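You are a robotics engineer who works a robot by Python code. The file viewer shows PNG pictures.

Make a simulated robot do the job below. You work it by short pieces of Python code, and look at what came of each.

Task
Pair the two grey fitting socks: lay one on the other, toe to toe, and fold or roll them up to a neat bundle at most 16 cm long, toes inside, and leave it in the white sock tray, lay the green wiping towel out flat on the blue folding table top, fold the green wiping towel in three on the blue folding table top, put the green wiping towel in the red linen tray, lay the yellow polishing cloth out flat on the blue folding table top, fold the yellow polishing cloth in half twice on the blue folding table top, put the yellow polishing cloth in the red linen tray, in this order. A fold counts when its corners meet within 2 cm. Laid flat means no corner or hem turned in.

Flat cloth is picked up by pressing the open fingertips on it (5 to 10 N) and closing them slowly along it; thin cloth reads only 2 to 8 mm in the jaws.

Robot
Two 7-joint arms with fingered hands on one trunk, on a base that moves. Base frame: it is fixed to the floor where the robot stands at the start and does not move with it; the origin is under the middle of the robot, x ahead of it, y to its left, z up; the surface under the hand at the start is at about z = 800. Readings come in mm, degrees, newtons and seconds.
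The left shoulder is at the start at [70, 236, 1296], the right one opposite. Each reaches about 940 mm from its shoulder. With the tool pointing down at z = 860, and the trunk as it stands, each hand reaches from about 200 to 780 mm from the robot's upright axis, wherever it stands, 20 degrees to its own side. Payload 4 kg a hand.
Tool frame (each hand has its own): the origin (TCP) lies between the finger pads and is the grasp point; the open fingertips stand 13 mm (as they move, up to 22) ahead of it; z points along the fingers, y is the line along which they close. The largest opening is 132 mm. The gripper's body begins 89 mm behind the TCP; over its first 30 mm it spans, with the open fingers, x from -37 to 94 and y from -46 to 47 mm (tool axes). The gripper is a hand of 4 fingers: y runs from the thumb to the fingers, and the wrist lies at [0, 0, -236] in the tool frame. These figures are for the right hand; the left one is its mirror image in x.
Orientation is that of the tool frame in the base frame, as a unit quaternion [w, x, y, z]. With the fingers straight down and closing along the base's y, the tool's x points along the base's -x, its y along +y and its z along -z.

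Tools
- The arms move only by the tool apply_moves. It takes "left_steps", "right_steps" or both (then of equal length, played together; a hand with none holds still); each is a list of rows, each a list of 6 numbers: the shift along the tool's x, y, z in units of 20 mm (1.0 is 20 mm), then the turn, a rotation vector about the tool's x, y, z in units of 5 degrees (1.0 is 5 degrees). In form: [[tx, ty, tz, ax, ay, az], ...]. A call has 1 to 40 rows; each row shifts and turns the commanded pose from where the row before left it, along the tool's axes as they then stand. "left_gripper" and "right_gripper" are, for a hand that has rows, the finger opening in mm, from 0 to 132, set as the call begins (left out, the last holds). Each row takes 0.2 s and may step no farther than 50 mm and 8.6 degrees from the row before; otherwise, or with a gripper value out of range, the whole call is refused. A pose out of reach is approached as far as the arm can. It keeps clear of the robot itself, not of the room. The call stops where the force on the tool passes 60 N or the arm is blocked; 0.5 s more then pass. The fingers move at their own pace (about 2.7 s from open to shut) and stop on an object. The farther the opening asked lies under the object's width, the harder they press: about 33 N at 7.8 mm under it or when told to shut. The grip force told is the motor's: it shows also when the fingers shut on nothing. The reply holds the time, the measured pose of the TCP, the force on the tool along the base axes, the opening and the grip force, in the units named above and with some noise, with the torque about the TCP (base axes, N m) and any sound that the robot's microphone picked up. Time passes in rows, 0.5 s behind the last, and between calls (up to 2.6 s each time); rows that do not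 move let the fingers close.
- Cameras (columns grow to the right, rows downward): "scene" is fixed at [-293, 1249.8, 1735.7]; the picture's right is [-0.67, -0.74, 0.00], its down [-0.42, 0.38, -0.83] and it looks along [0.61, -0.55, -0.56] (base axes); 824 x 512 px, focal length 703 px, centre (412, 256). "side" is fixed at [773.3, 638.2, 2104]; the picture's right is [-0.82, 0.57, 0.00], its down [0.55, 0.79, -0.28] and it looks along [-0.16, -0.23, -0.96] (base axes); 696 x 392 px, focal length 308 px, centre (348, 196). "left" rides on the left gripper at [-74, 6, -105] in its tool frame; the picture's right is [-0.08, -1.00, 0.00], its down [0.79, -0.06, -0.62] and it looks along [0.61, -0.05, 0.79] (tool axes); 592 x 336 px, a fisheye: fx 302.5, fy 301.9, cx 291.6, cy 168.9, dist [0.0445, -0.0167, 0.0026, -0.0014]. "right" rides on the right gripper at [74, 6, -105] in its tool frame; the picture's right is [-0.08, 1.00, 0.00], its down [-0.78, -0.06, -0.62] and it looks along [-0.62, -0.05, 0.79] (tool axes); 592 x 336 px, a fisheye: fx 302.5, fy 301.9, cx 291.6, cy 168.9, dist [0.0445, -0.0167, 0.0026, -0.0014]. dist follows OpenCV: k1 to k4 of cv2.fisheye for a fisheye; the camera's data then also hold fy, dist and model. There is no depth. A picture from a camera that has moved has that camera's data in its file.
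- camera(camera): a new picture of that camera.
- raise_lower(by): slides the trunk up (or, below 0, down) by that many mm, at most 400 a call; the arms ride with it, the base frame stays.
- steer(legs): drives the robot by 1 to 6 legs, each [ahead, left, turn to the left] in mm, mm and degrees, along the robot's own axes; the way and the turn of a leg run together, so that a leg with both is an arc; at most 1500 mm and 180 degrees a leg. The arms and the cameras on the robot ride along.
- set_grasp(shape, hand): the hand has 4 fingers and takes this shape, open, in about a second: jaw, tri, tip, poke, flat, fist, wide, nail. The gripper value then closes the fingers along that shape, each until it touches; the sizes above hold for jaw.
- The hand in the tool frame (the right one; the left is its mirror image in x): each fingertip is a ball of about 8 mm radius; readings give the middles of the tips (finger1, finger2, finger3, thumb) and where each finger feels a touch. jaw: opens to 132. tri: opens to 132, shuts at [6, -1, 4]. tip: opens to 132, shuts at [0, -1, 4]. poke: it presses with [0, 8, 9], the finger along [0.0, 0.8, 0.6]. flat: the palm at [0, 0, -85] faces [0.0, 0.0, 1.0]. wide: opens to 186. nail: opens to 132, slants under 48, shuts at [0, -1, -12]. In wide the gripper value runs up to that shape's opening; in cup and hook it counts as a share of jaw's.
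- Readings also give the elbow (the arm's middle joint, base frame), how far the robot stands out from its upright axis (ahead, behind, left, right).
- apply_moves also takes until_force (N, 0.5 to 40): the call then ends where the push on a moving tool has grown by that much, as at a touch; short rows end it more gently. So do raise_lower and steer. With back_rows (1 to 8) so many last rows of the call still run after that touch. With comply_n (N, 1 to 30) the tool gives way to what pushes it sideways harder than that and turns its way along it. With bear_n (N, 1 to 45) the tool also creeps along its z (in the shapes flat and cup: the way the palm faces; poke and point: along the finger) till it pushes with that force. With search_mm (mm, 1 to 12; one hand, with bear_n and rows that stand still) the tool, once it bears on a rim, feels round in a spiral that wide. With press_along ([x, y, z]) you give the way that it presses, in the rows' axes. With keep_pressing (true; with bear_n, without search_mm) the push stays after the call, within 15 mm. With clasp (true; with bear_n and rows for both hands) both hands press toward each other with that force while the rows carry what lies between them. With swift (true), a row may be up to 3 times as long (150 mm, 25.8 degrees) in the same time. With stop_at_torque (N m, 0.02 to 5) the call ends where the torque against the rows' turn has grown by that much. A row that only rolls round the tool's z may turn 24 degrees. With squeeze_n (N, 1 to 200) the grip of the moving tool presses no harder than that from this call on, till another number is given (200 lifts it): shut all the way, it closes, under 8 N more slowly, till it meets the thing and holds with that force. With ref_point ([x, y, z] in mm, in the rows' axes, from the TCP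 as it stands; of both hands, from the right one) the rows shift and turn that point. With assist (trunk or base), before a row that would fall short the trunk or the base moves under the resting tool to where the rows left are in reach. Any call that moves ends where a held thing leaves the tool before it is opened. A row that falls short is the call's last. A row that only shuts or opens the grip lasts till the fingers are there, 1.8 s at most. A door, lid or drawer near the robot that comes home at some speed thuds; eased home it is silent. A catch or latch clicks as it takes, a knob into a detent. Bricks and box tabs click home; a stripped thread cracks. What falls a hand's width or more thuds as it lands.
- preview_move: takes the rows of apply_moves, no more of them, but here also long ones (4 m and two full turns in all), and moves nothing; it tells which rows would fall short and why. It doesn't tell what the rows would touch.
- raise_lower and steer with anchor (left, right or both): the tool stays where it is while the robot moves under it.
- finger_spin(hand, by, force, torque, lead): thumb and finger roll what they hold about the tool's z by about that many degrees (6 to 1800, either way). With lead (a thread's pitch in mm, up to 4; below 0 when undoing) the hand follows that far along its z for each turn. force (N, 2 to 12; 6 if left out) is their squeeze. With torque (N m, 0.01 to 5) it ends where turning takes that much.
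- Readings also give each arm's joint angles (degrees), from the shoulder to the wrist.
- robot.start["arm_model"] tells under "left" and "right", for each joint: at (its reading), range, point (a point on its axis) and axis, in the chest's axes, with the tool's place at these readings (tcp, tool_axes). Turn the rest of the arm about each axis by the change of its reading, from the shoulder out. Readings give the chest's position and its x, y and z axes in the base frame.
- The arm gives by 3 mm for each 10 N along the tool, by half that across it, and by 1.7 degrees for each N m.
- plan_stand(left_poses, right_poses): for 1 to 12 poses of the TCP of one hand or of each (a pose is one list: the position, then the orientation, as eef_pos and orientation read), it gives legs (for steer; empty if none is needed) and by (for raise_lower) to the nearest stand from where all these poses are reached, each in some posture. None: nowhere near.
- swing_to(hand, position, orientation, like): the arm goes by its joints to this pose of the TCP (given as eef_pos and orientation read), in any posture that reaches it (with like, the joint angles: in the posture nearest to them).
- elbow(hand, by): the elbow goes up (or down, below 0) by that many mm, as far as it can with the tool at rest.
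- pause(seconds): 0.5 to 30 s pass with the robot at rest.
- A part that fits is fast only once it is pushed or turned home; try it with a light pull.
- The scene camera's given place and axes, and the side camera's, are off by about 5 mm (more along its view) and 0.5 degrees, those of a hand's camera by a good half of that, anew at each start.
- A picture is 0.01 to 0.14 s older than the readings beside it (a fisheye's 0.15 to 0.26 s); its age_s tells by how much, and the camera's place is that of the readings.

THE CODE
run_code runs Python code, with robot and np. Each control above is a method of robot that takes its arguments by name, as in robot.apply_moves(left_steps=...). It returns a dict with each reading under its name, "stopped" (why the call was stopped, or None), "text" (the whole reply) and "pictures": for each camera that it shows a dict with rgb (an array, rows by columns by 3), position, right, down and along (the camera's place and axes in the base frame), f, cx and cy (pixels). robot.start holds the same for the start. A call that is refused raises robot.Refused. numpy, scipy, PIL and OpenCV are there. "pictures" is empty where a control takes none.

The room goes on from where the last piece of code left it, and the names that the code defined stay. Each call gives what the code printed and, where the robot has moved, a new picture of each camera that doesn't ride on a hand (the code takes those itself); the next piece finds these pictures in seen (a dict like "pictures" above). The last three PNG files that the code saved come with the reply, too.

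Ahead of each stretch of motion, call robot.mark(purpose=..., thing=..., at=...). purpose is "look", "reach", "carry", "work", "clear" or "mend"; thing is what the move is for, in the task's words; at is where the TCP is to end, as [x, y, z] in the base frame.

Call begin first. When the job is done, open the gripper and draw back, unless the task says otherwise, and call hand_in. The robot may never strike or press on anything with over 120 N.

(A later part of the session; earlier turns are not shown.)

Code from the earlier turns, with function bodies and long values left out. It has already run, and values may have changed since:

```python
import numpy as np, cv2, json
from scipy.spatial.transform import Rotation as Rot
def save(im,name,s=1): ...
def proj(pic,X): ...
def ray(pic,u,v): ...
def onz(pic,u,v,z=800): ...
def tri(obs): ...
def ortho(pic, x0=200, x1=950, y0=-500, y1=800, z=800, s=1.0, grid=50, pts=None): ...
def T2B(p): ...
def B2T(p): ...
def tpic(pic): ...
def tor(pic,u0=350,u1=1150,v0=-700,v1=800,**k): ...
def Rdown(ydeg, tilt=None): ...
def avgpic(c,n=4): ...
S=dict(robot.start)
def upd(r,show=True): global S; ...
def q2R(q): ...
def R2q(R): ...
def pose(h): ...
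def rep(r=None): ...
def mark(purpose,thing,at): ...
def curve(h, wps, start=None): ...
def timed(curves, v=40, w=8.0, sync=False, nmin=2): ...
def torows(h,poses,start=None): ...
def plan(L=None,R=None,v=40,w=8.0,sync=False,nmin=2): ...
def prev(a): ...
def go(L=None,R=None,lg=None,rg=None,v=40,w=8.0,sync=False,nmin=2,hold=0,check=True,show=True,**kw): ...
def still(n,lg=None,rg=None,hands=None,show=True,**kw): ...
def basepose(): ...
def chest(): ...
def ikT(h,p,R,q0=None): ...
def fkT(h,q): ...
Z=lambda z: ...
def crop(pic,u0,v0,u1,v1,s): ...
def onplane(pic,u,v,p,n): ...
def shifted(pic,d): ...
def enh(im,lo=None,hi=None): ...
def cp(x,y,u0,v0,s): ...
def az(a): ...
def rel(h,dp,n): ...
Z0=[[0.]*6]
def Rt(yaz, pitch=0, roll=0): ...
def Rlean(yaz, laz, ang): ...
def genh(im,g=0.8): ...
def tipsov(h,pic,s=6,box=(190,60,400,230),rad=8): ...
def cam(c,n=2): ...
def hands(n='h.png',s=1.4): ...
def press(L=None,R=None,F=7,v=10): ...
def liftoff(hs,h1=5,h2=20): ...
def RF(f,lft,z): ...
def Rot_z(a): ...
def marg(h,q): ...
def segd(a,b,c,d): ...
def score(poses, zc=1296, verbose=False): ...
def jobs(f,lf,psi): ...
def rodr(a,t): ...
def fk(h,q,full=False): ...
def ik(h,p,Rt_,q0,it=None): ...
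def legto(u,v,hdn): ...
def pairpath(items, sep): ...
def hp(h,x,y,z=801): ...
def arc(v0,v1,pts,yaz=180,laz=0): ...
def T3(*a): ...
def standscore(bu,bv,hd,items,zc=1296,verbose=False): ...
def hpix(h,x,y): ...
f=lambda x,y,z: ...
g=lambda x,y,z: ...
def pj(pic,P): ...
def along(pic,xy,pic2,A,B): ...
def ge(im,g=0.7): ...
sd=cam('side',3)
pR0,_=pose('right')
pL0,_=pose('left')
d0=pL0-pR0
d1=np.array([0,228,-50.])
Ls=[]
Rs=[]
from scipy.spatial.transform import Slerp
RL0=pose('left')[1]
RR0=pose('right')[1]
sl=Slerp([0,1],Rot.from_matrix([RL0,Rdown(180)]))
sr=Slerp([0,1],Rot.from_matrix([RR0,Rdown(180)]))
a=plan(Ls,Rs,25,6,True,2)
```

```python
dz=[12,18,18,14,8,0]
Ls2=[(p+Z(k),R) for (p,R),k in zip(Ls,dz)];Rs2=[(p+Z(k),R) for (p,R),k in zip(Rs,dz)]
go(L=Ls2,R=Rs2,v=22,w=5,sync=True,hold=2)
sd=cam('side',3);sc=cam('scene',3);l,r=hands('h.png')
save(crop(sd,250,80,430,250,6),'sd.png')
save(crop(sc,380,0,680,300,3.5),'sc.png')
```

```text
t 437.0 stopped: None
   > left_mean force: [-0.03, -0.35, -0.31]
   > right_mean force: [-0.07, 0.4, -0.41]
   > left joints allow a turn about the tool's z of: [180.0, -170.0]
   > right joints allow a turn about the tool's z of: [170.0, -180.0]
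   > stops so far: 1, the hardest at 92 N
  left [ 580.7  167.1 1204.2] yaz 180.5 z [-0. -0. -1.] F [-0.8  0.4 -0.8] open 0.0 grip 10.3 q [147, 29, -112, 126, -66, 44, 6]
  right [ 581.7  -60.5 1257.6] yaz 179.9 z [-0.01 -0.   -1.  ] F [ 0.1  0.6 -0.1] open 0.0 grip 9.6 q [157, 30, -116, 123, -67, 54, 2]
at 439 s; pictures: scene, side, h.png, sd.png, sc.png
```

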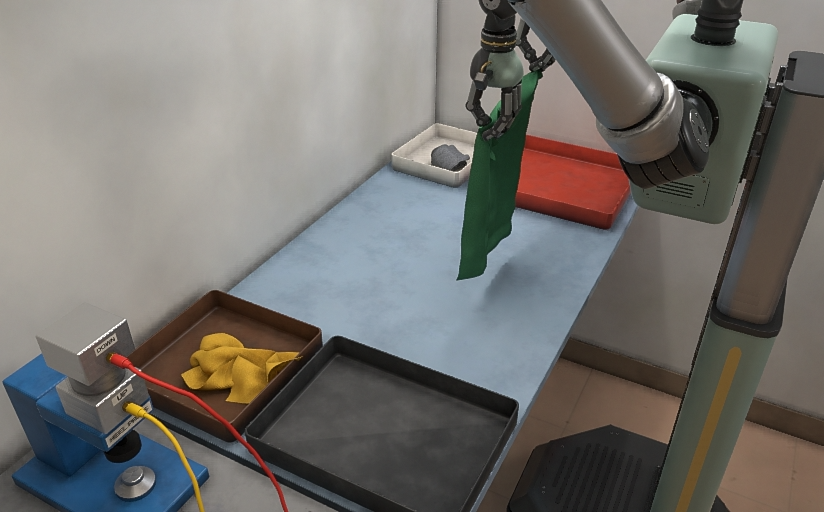

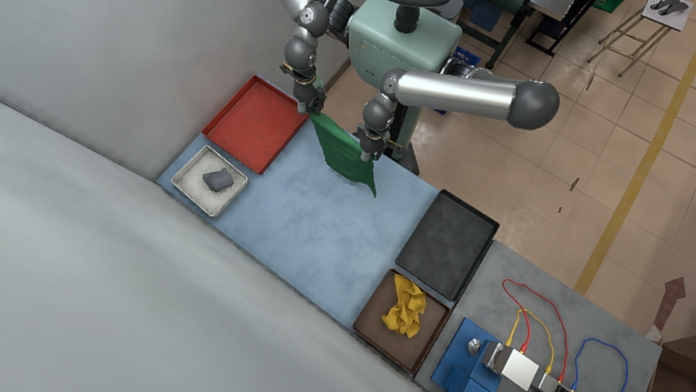

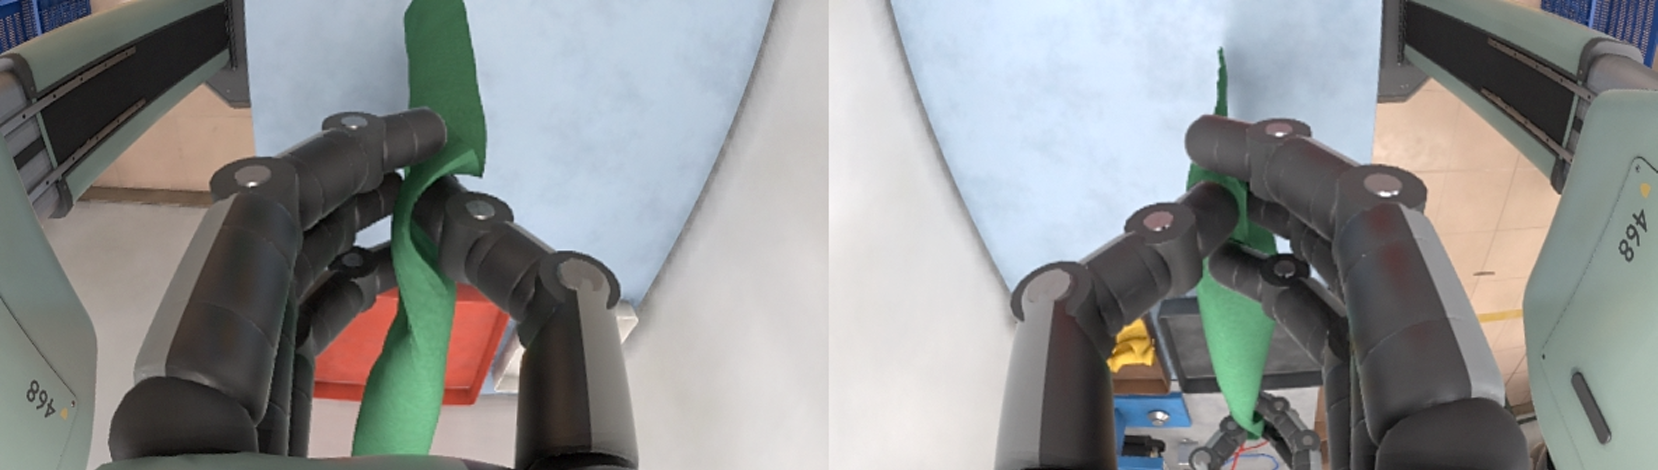

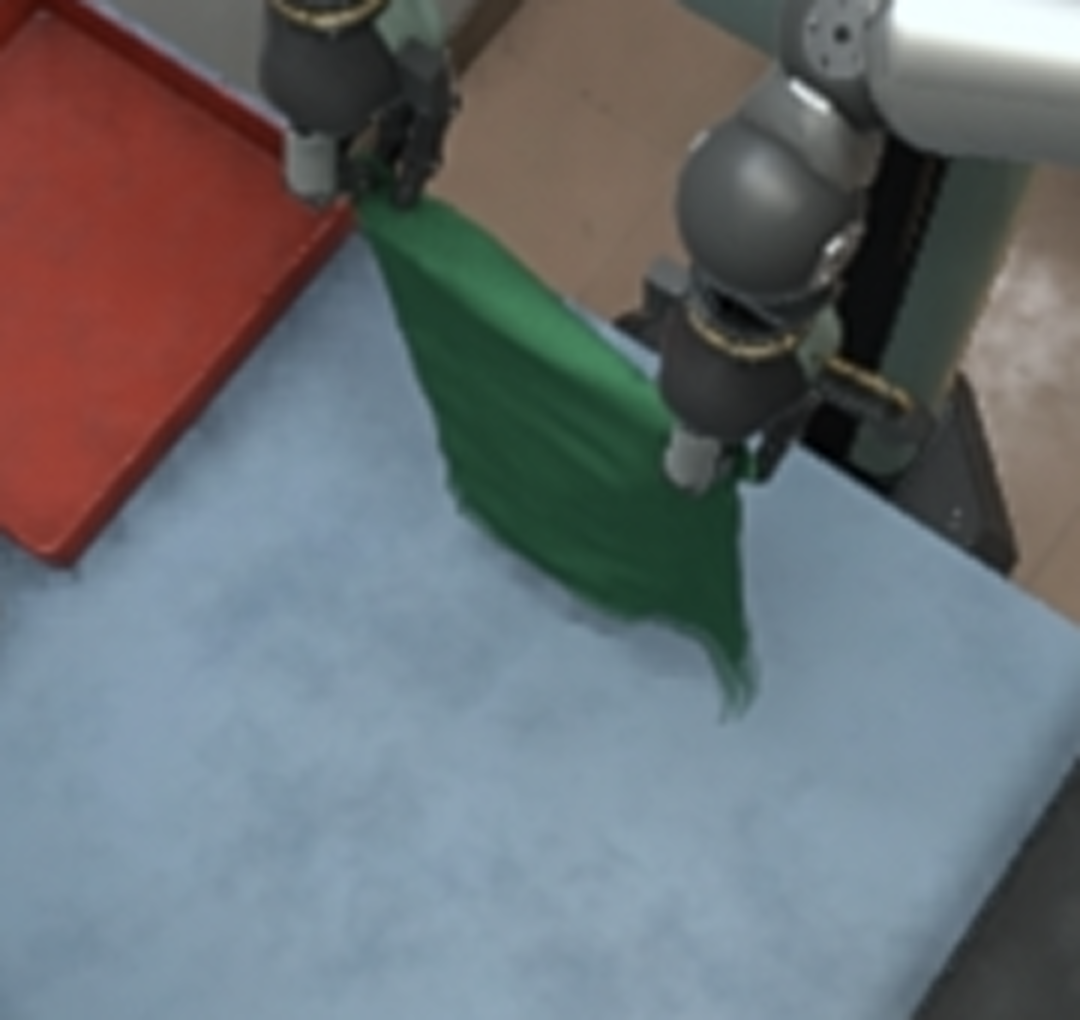

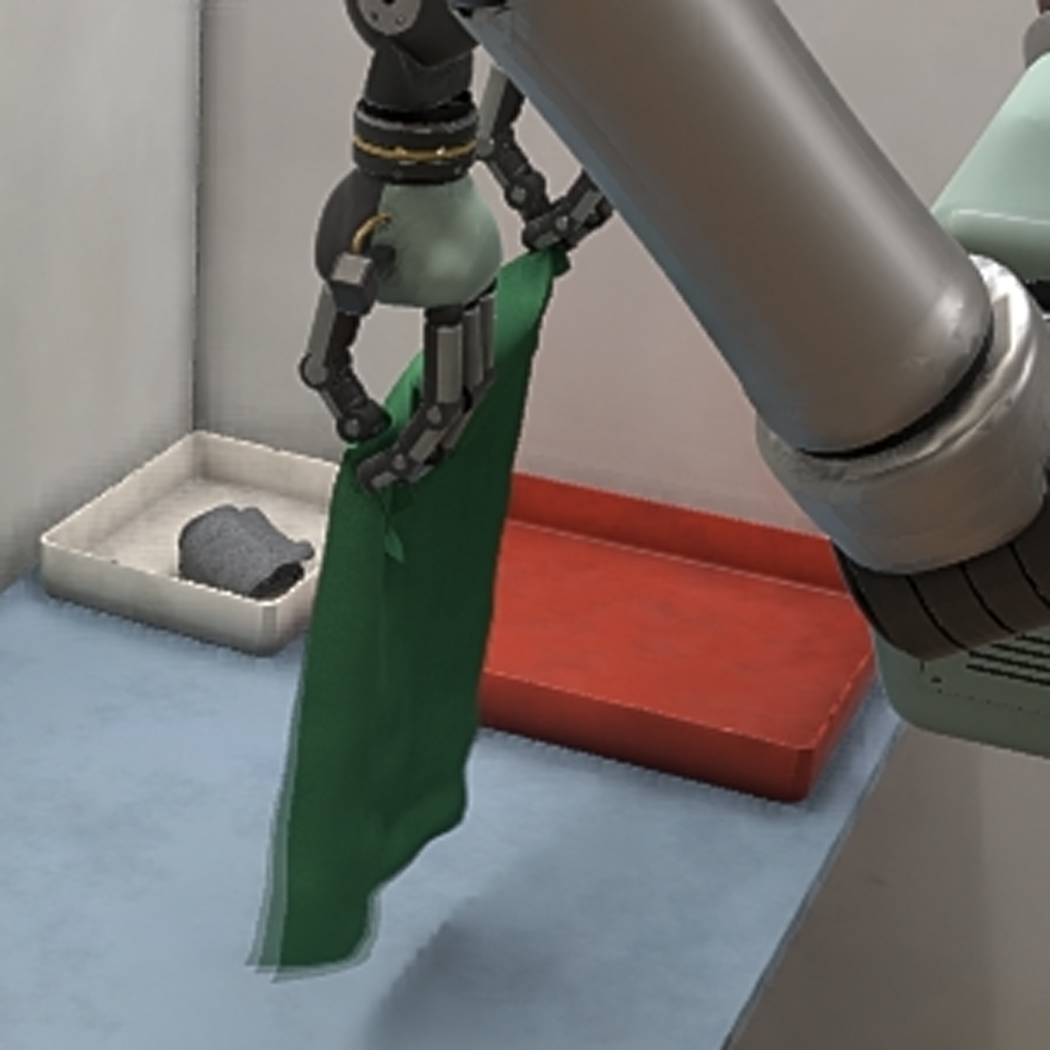

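```python
sd=cam('side',1);sc=cam('scene',1)
save(crop(sd,300,140,400,220,10),'sd.png')
save(crop(sc,430,180,540,300,8),'sc.png')
```

```text
at 440 s; pictures: sd.png, sc.png
```

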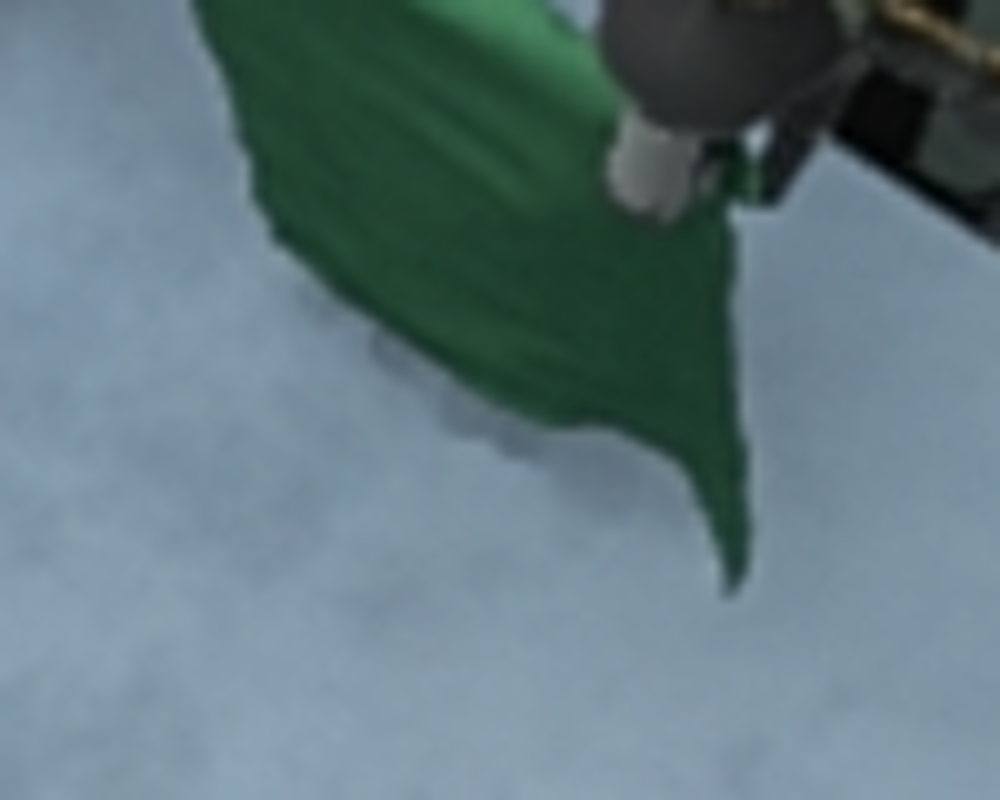

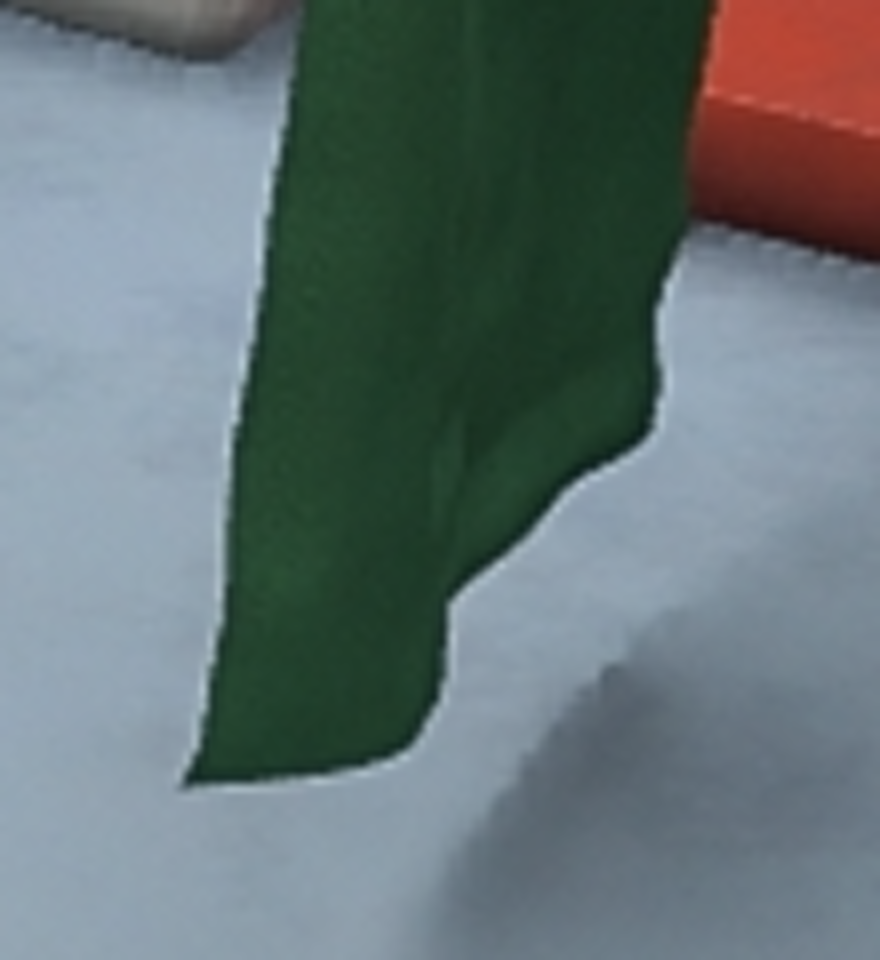

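```python
print(T3((sd,)+cp(730,598,300,140,10),(sc,)+cp(183,786,430,180,8)))
print(T3((sd,)+cp(272,236,300,140,10),(sc,)+cp(655,430,430,180,8)))
print(T3((sd,)+cp(685,470,300,140,10),(sc,)+cp(410,750,430,180,8)))
def lay_paths(Rpts,off,yl,yr,laz=0):
    L=[];R=[]
    for (u,v,z,a),o,y1,y2 in zip(Rpts,off,yl,yr):
        R.append(((u,v,z),Rlean(y2,laz,a)));L.append((np.array([u,v,z])+o,Rlean(y1,laz,a)))
    return L,R
L,R=lay_paths([(750,-60,1250,10),(915,-60,1232,25)],[(0,228,-50),(0,228,-50)],[195,200],[180,180])
print(prev(plan(L,R,40,6,True,2)))
```

```text
[619.2 229.9 895.7]
[590.4 -26.  866.4]
[580.  181.5 888.3]
True
at 440 s; pictures: scene, side
```

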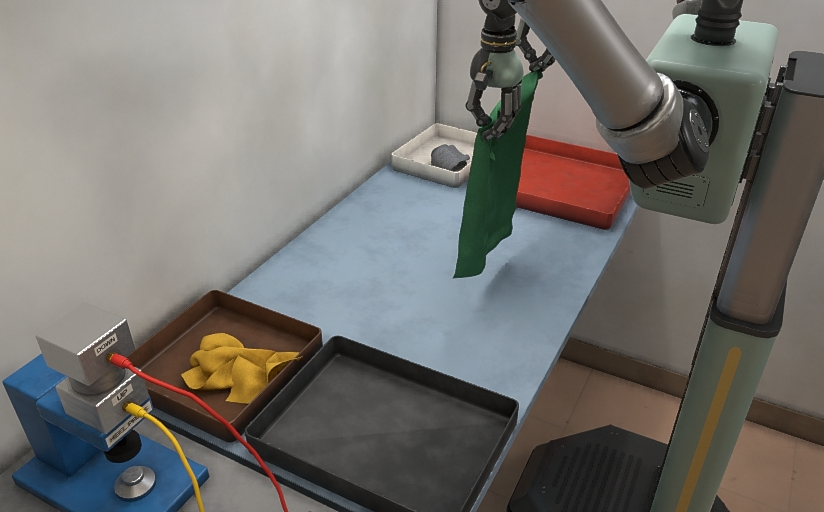

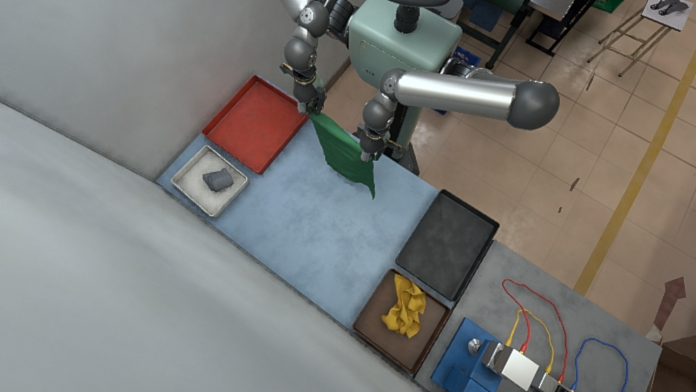

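```python
mark('carry','green wiping towel',[905,50,1180])
L,R=lay_paths([(640,-60,1254,5),(760,-60,1245,14),(870,-60,1230,22),(905,-60,1222,25)],[(0,226,-58),(0,223,-70),(0,220,-80),(0,220,-80)],[186,194,200,200],[180]*4)
go(L=L,R=R,v=22,w=5,sync=True,hold=3)
sd=cam('side',1);sc=cam('scene',1);l,r=hands('h.png')
save(crop(sd,230,140,380,280,7),'sd.png')
save(crop(sc,280,0,520,300,3.5),'sc.png')
```

```text
t 444.7 stopped: None
   > left_mean force: [0.2, -0.25, 0.09]
   > right_mean force: [0.03, 0.17, -0.19]
   > left joints allow a turn about the tool's z of: [180.0, -180.0]
   > right joints allow a turn about the tool's z of: [200.0, -160.0]
   > stops so far: 1, the hardest at 92 N
  left [ 903.4  157.4 1141.7] yaz 201.5 z [ 0.42 -0.   -0.91] F [-0.8 -0.  -0.1] open 0.0 grip 10.1 q [127, 12, -128, 82, -56, 16, 0]
  right [ 902.   -58.4 1220.9] yaz 180.2 z [ 0.42  0.   -0.91] F [ 0.4  0.7 -1.7] open 0.0 grip 10.3 q [134, 15, -127, 82, -61, 22, -23]
at 446 s; pictures: scene, side, h.png, sd.png, sc.png
```

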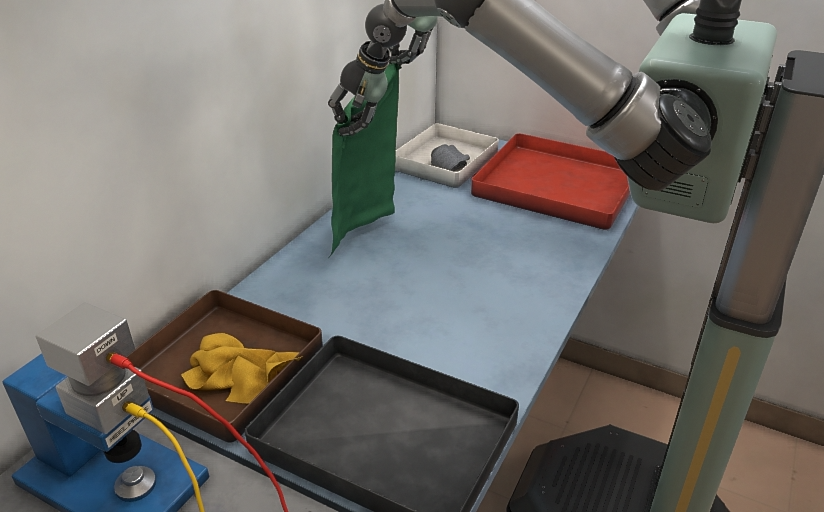

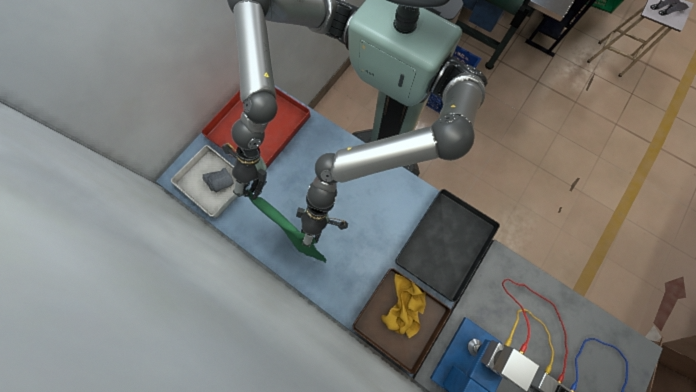

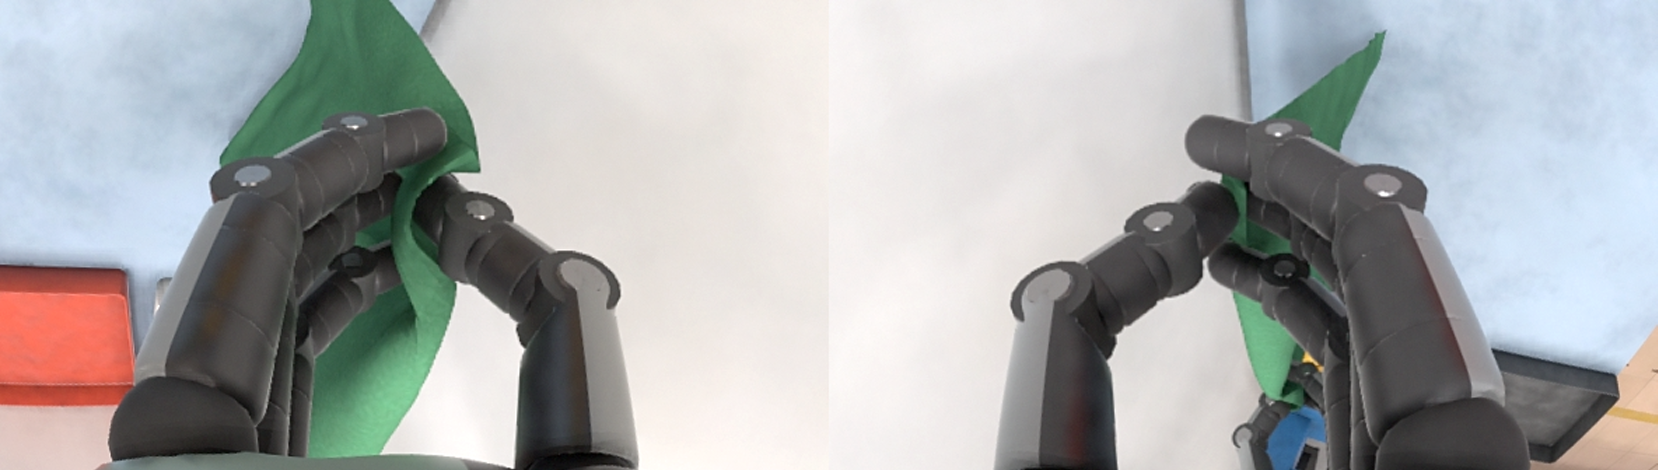

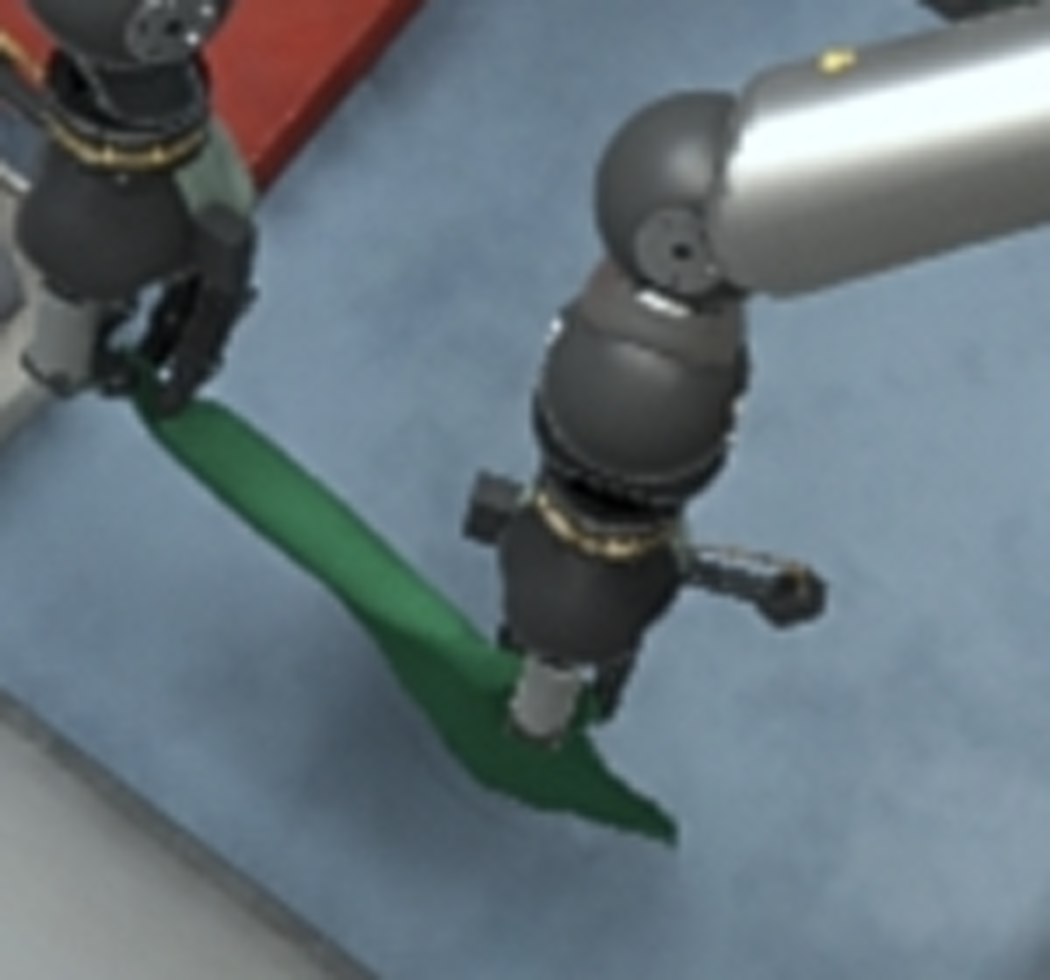

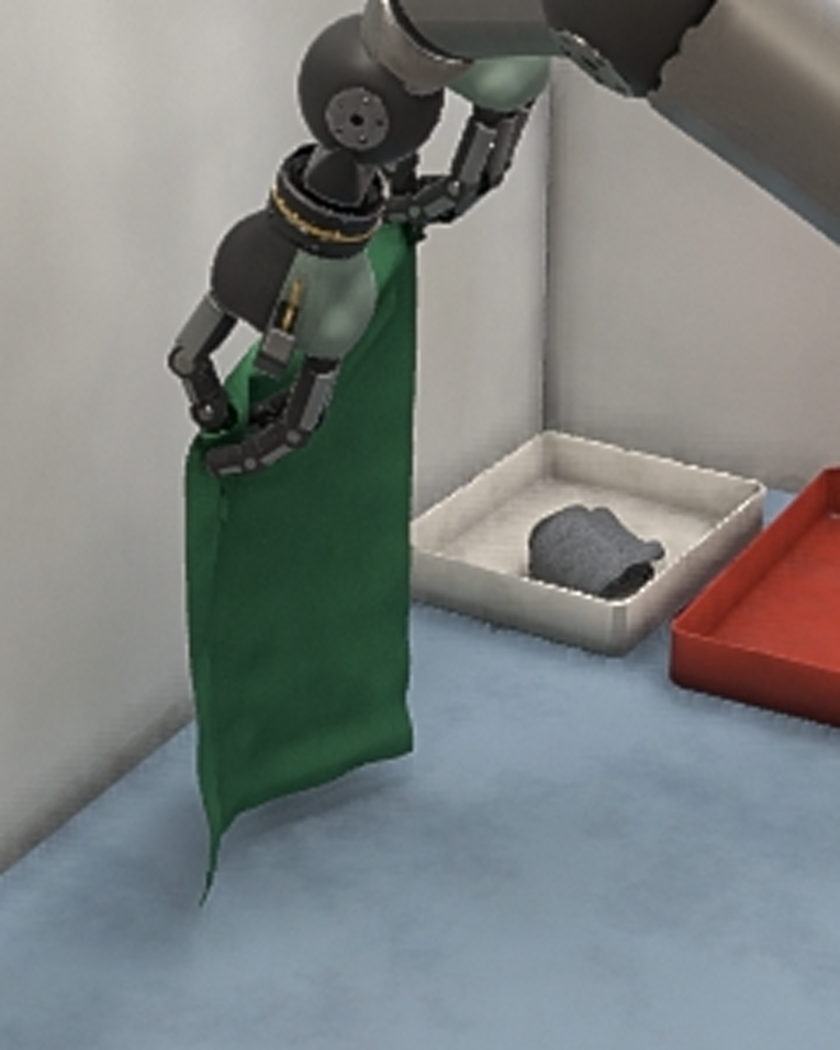

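```python
mark('work','green wiping towel',[660,50,925])
pts=[(895,-60,1203,24),(878,-60,1184,22),(856,-60,1164,19),(795,-60,1105,8),(725,-60,1035,-8),(655,-60,967,-25)]
L,R=lay_paths(pts,[(0,220,-80)]*4+[(3,220,-80),(6,220,-79)],[200,200,200,197,193,188],[180]*6)
go(L=L,R=R,v=20,w=5,sync=True)
sd=cam('side',2);sc=cam('scene',2);l,r=hands('h.png')
save(crop(sd,250,130,420,280,6),'sd.png')
save(crop(sc,280,100,560,330,4),'sc.png')
```

```text
t 450.3 stopped: None
   > left joints allow a turn about the tool's z of: [170.0, -190.0]
   > right joints allow a turn about the tool's z of: [190.0, -160.0]
   > stops so far: 1, the hardest at 92 N
  left [663.  162.3 886.2] yaz 188.7 z [-0.42  0.   -0.91] F [-0.1 -0.9 -0.3] open 0.0 grip 10.2 q [99, 11, -128, 83, -64, 36, -14]
  right [656.3 -58.8 967.6] yaz 180.1 z [-0.42  0.   -0.91] F [-0.1 -0.1 -0.6] open 0.0 grip 9.9 q [111, 17, -129, 94, -64, 41, -17]
at 452 s; pictures: scene, side, h.png, sd.png, sc.png
```

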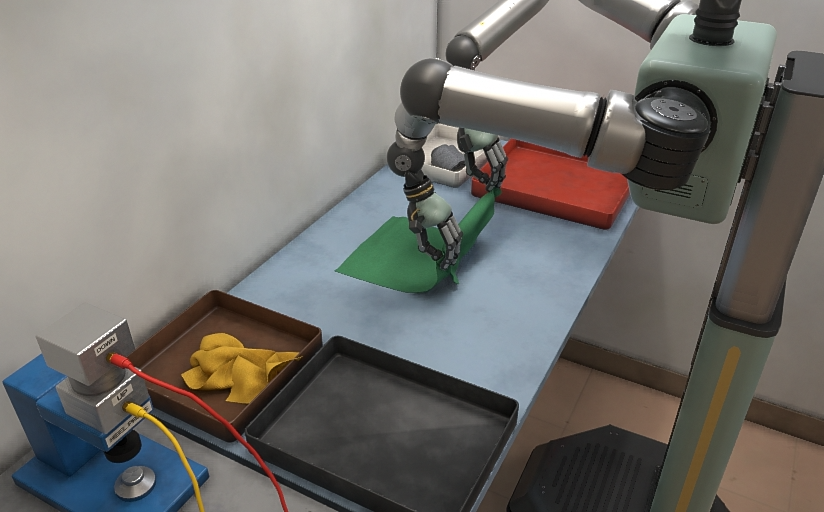

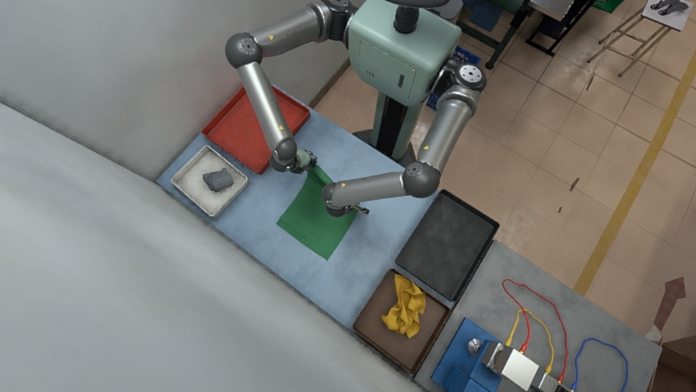

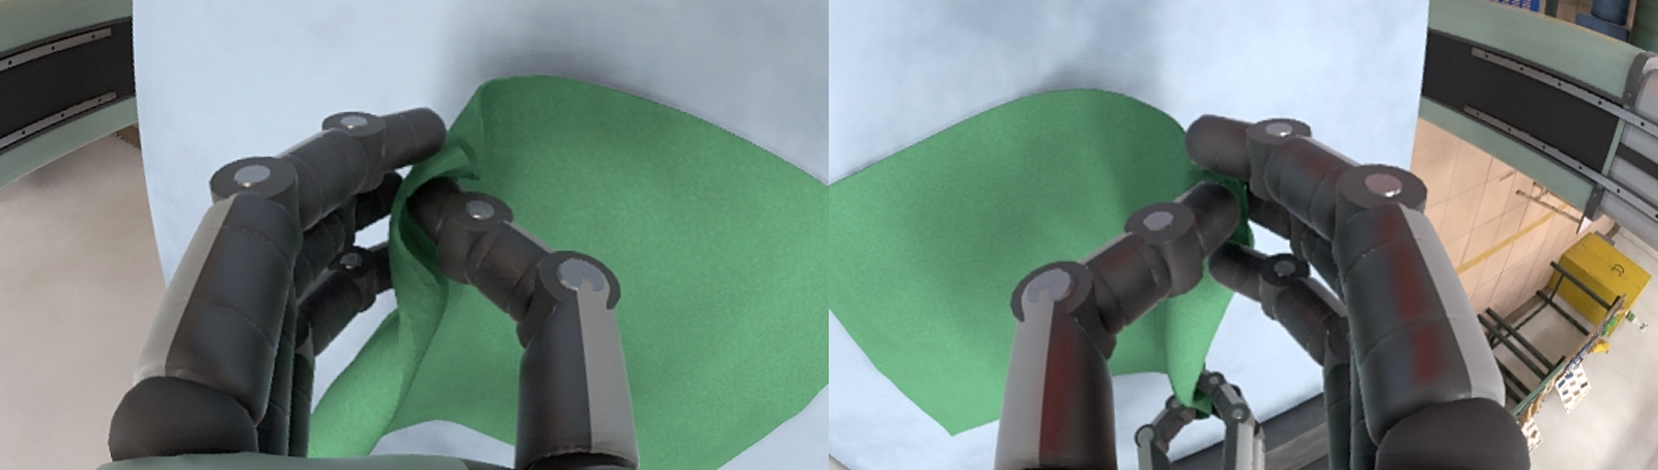

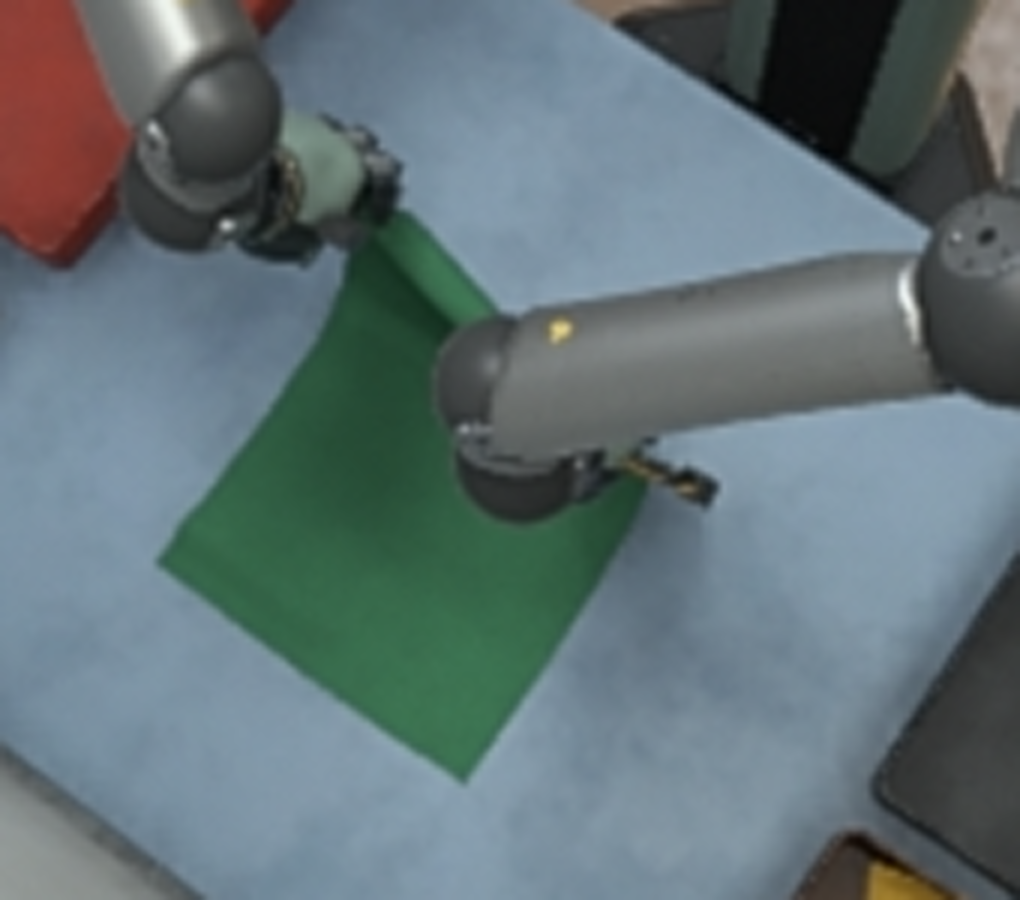

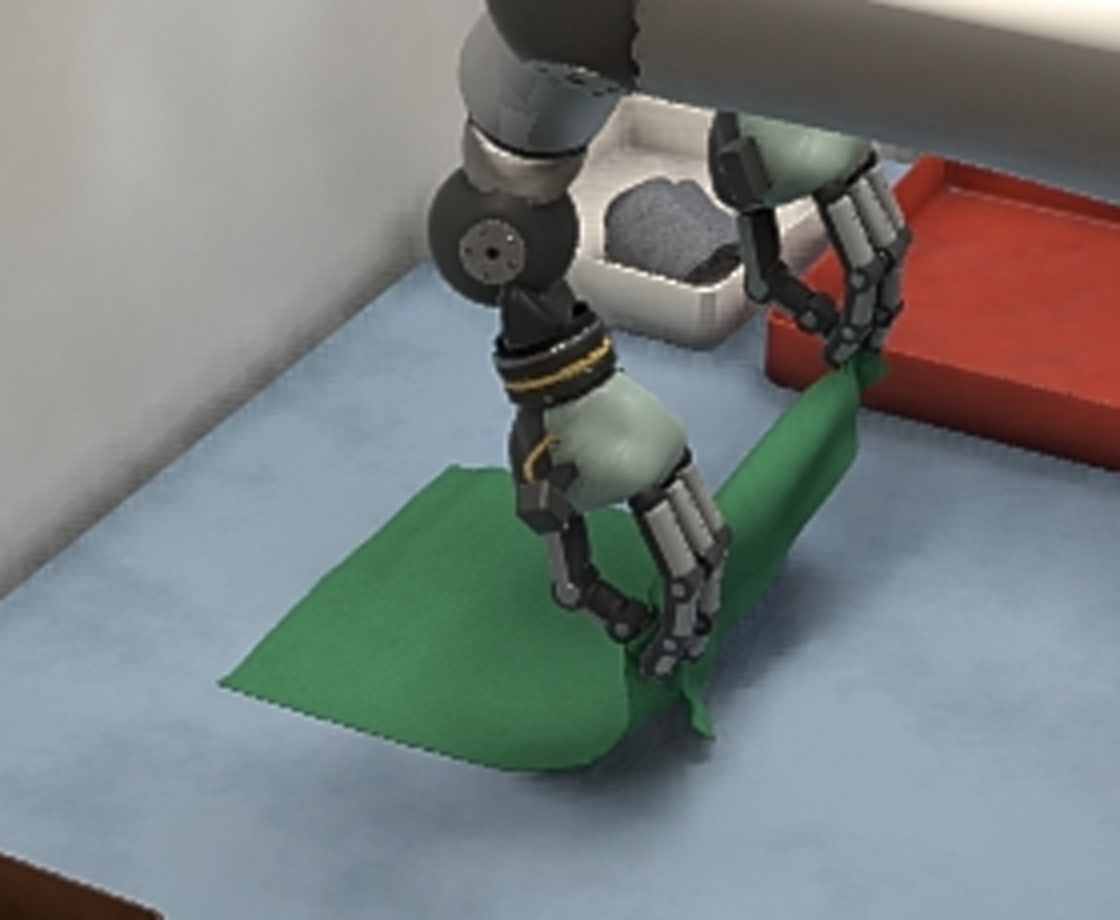

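```python
print(onz(tpic(sd),*cp(465,782,250,130,6),801),onz(tpic(sd),*cp(158,562,250,130,6),801))
mark('work','green wiping towel',[570,50,830])
Lp=[(640,160,877,-34),(620,160,868,-40),(621,160,849,-40),(622,160,834,-32),(612,160,829,-22),(604,160,827,-14)]
Rp=[(630,-60,950,-28),(596,-60,922,-32),(578,-60,898,-35),(558,-60,872,-37),(535,-60,850,-35),(528,-60,830,-24)]
L=[((u,v,z),Rlean(y,0,a)) for (u,v,z,a),y in zip(Lp,[185,182,180,180,180,180])]
R=[((u,v,z),Rlean(180,0,a)) for (u,v,z,a) in Rp]
go(L=L,R=R,v=16,w=5,sync=True,until_force=8)
sd=cam('side',2);sc=cam('scene',2);l,r=hands('h.png')
save(crop(sd,250,130,420,280,6),'sd.png')
save(crop(sc,320,130,600,340,4),'sc.png')
```

```text
[920.82339937 214.97327818 801.        ] [923.94887028 -56.33843424 801.        ]
t 460.1 stopped: None
   > left joints allow a turn about the tool's z of: [170.0, -190.0]
   > right joints allow a turn about the tool's z of: [180.0, -170.0]
   > stops so far: 1, the hardest at 92 N
  left [603.2 158.3 828. ] yaz 179.8 z [-0.24  0.   -0.97] F [-0.6  0.6  0. ] open 0.0 grip 10.4 q [93, 19, -124, 103, -59, 9, -10]
  right [529.  -57.9 829.7] yaz 180.0 z [-0.41  0.   -0.91] F [ 0.1  0.3 -0.7] open 0.0 grip 10.0 q [93, 22, -128, 111, -56, 14, -5]
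at 461 s; pictures: scene, side, h.png, sd.png, sc.png
```

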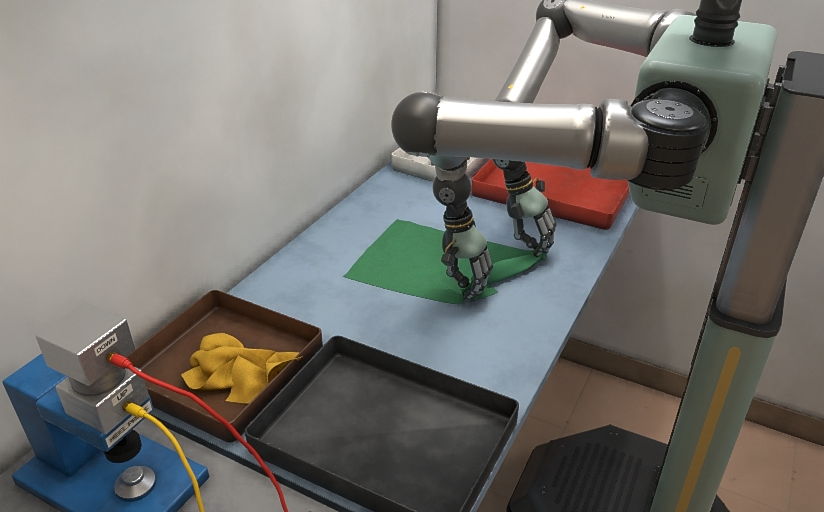

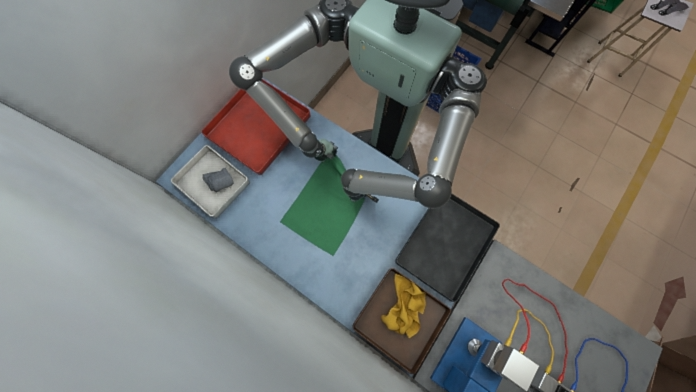

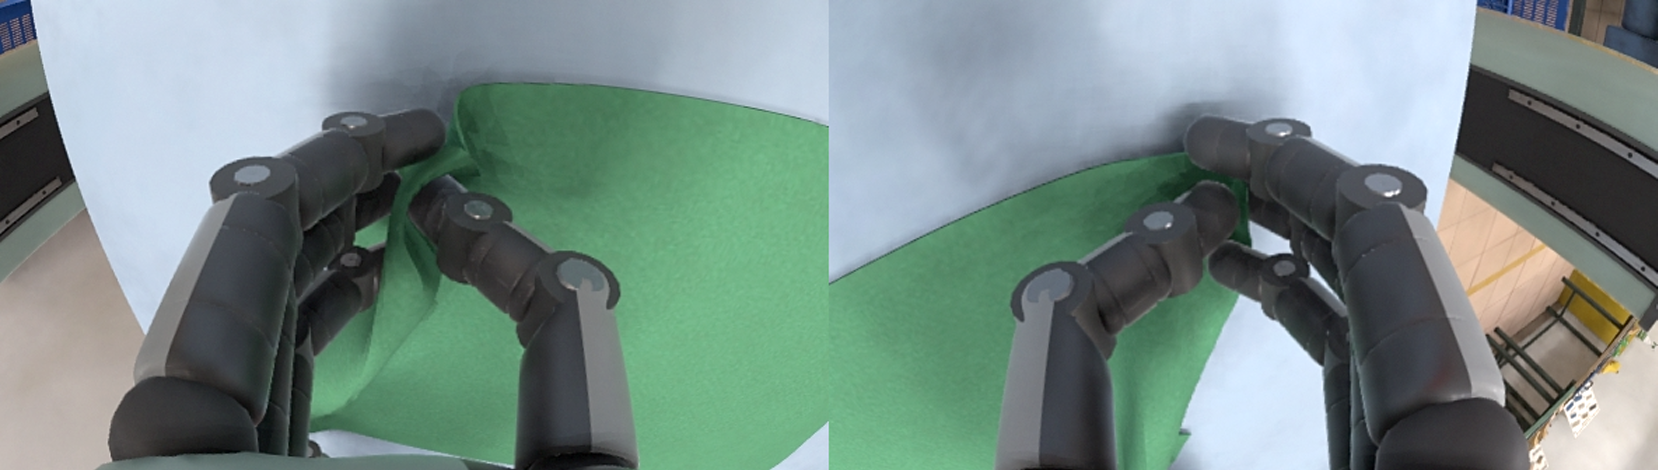

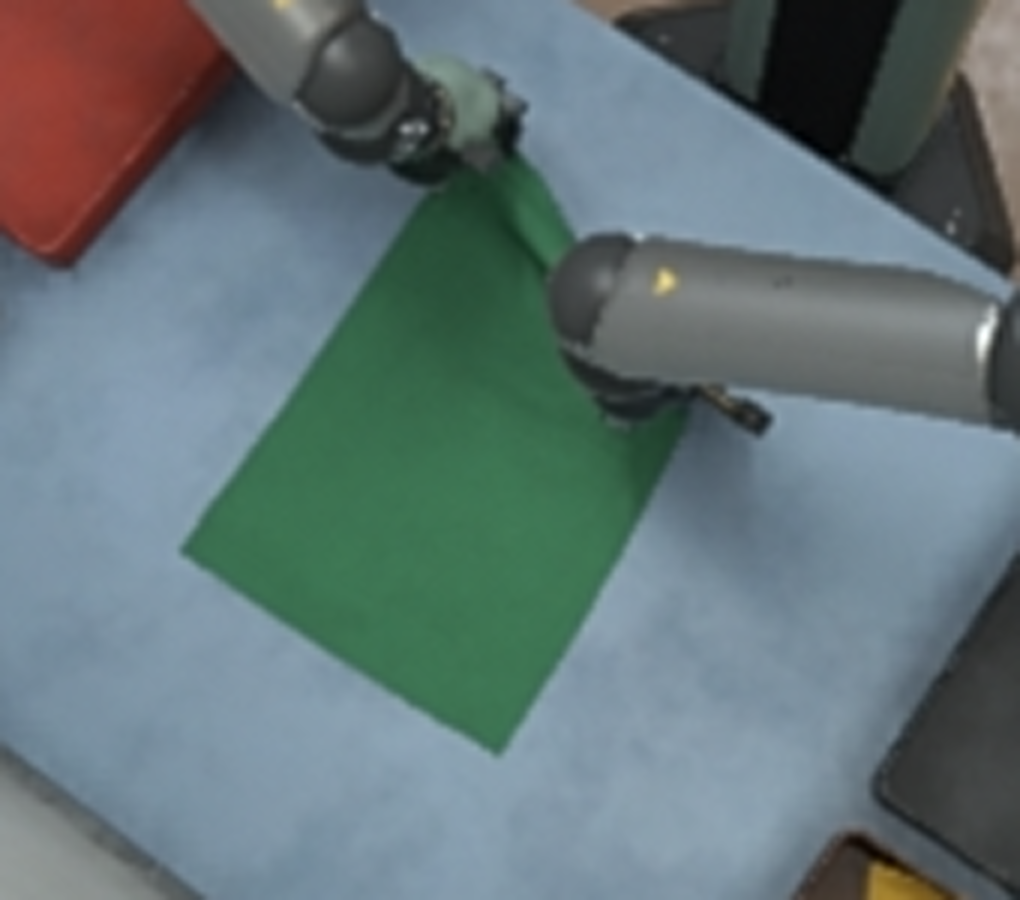

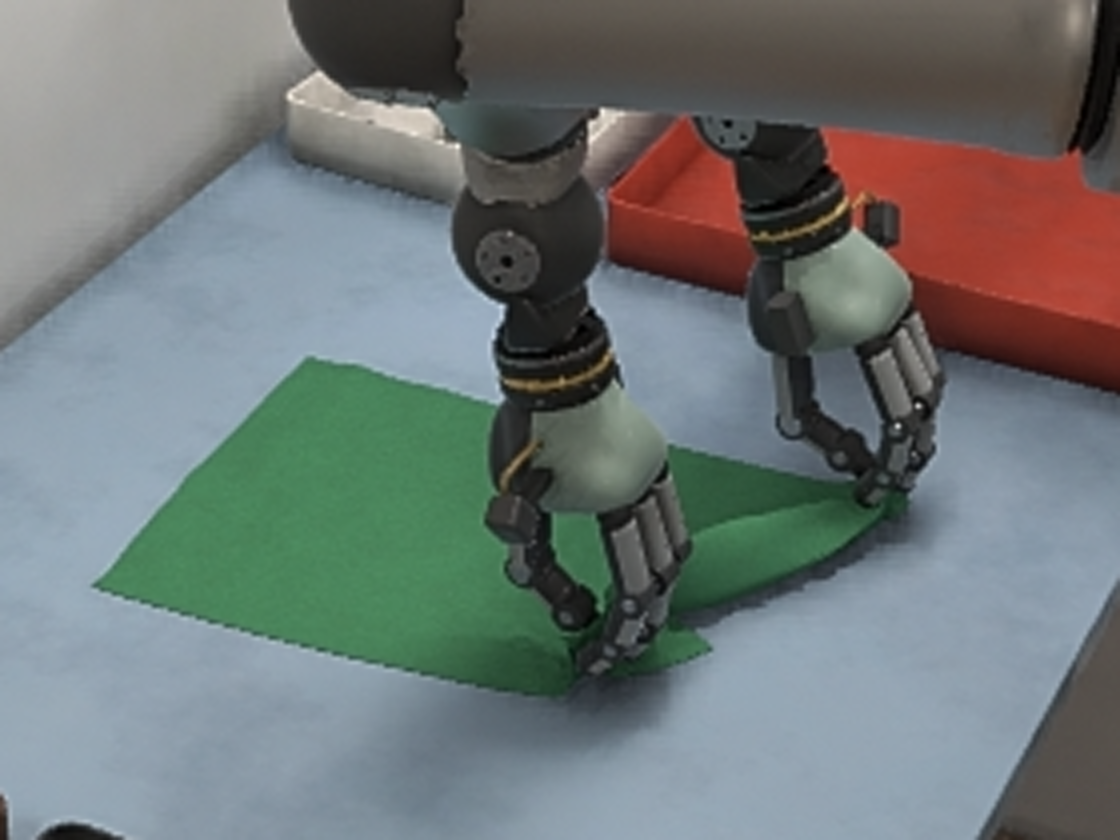

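```python
mark('clear','green wiping towel',[590,50,900])
still(6,lg=66,rg=44)
go(L=[((596,164,850),Rlean(180,0,-8)),((596,185,915),Rdown(180))],R=[((524,-58,852),Rlean(180,0,-16)),((575,-55,915),Rdown(180))],v=22,sync=True)
sd=cam('side',2);sc=cam('scene',2);l,r=hands('h.png')
save(crop(sd,250,130,420,280,6),'sd.png')
save(crop(sc,320,130,600,340,4),'sc.png')
```

```text
t 464.2 stopped: None
   > left_mean force: [-0.03, 0.01, 0.0]
   > right_mean force: [-0.15, 0.12, 0.08]
   > left joints allow a turn about the tool's z of: [170.0, -190.0]
   > right joints allow a turn about the tool's z of: [180.0, -170.0]
   > stops so far: 1, the hardest at 92 N
  left [603.2 158.3 828. ] yaz 179.9 z [-0.24  0.   -0.97] F [ 0.7 -0.9  0.1] open 65.5 grip 0.0 q [93, 19, -124, 103, -59, 9, -10]
  right [528.1 -59.  829.9] yaz 180.1 z [-0.41  0.01 -0.91] F [ 1.  -0.5  0. ] open 43.4 grip 0.1 q [93, 23, -128, 111, -56, 14, -5]
t 465.8 stopped: None
   > left joints allow a turn about the tool's z of: [180.0, -170.0]
   > right joints allow a turn about the tool's z of: [160.0, -180.0]
   > stops so far: 1, the hardest at 92 N
  left [596.1 185.1 915.4] yaz 180.4 z [-0.  0. -1.] F [-0.1 -0.6  0.2] open 65.8 grip 0.1 q [104, 28, -121, 125, -63, -3, 2]
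  right [575.6 -55.6 913.1] yaz 179.8 z [ 0. -0. -1.] F [0.9 0.2 1.7] open 43.7 grip 0.1 q [106, 25, -123, 129, -61, -5, 10]
at 466 s; pictures: scene, side, h.png, sd.png, sc.png
```

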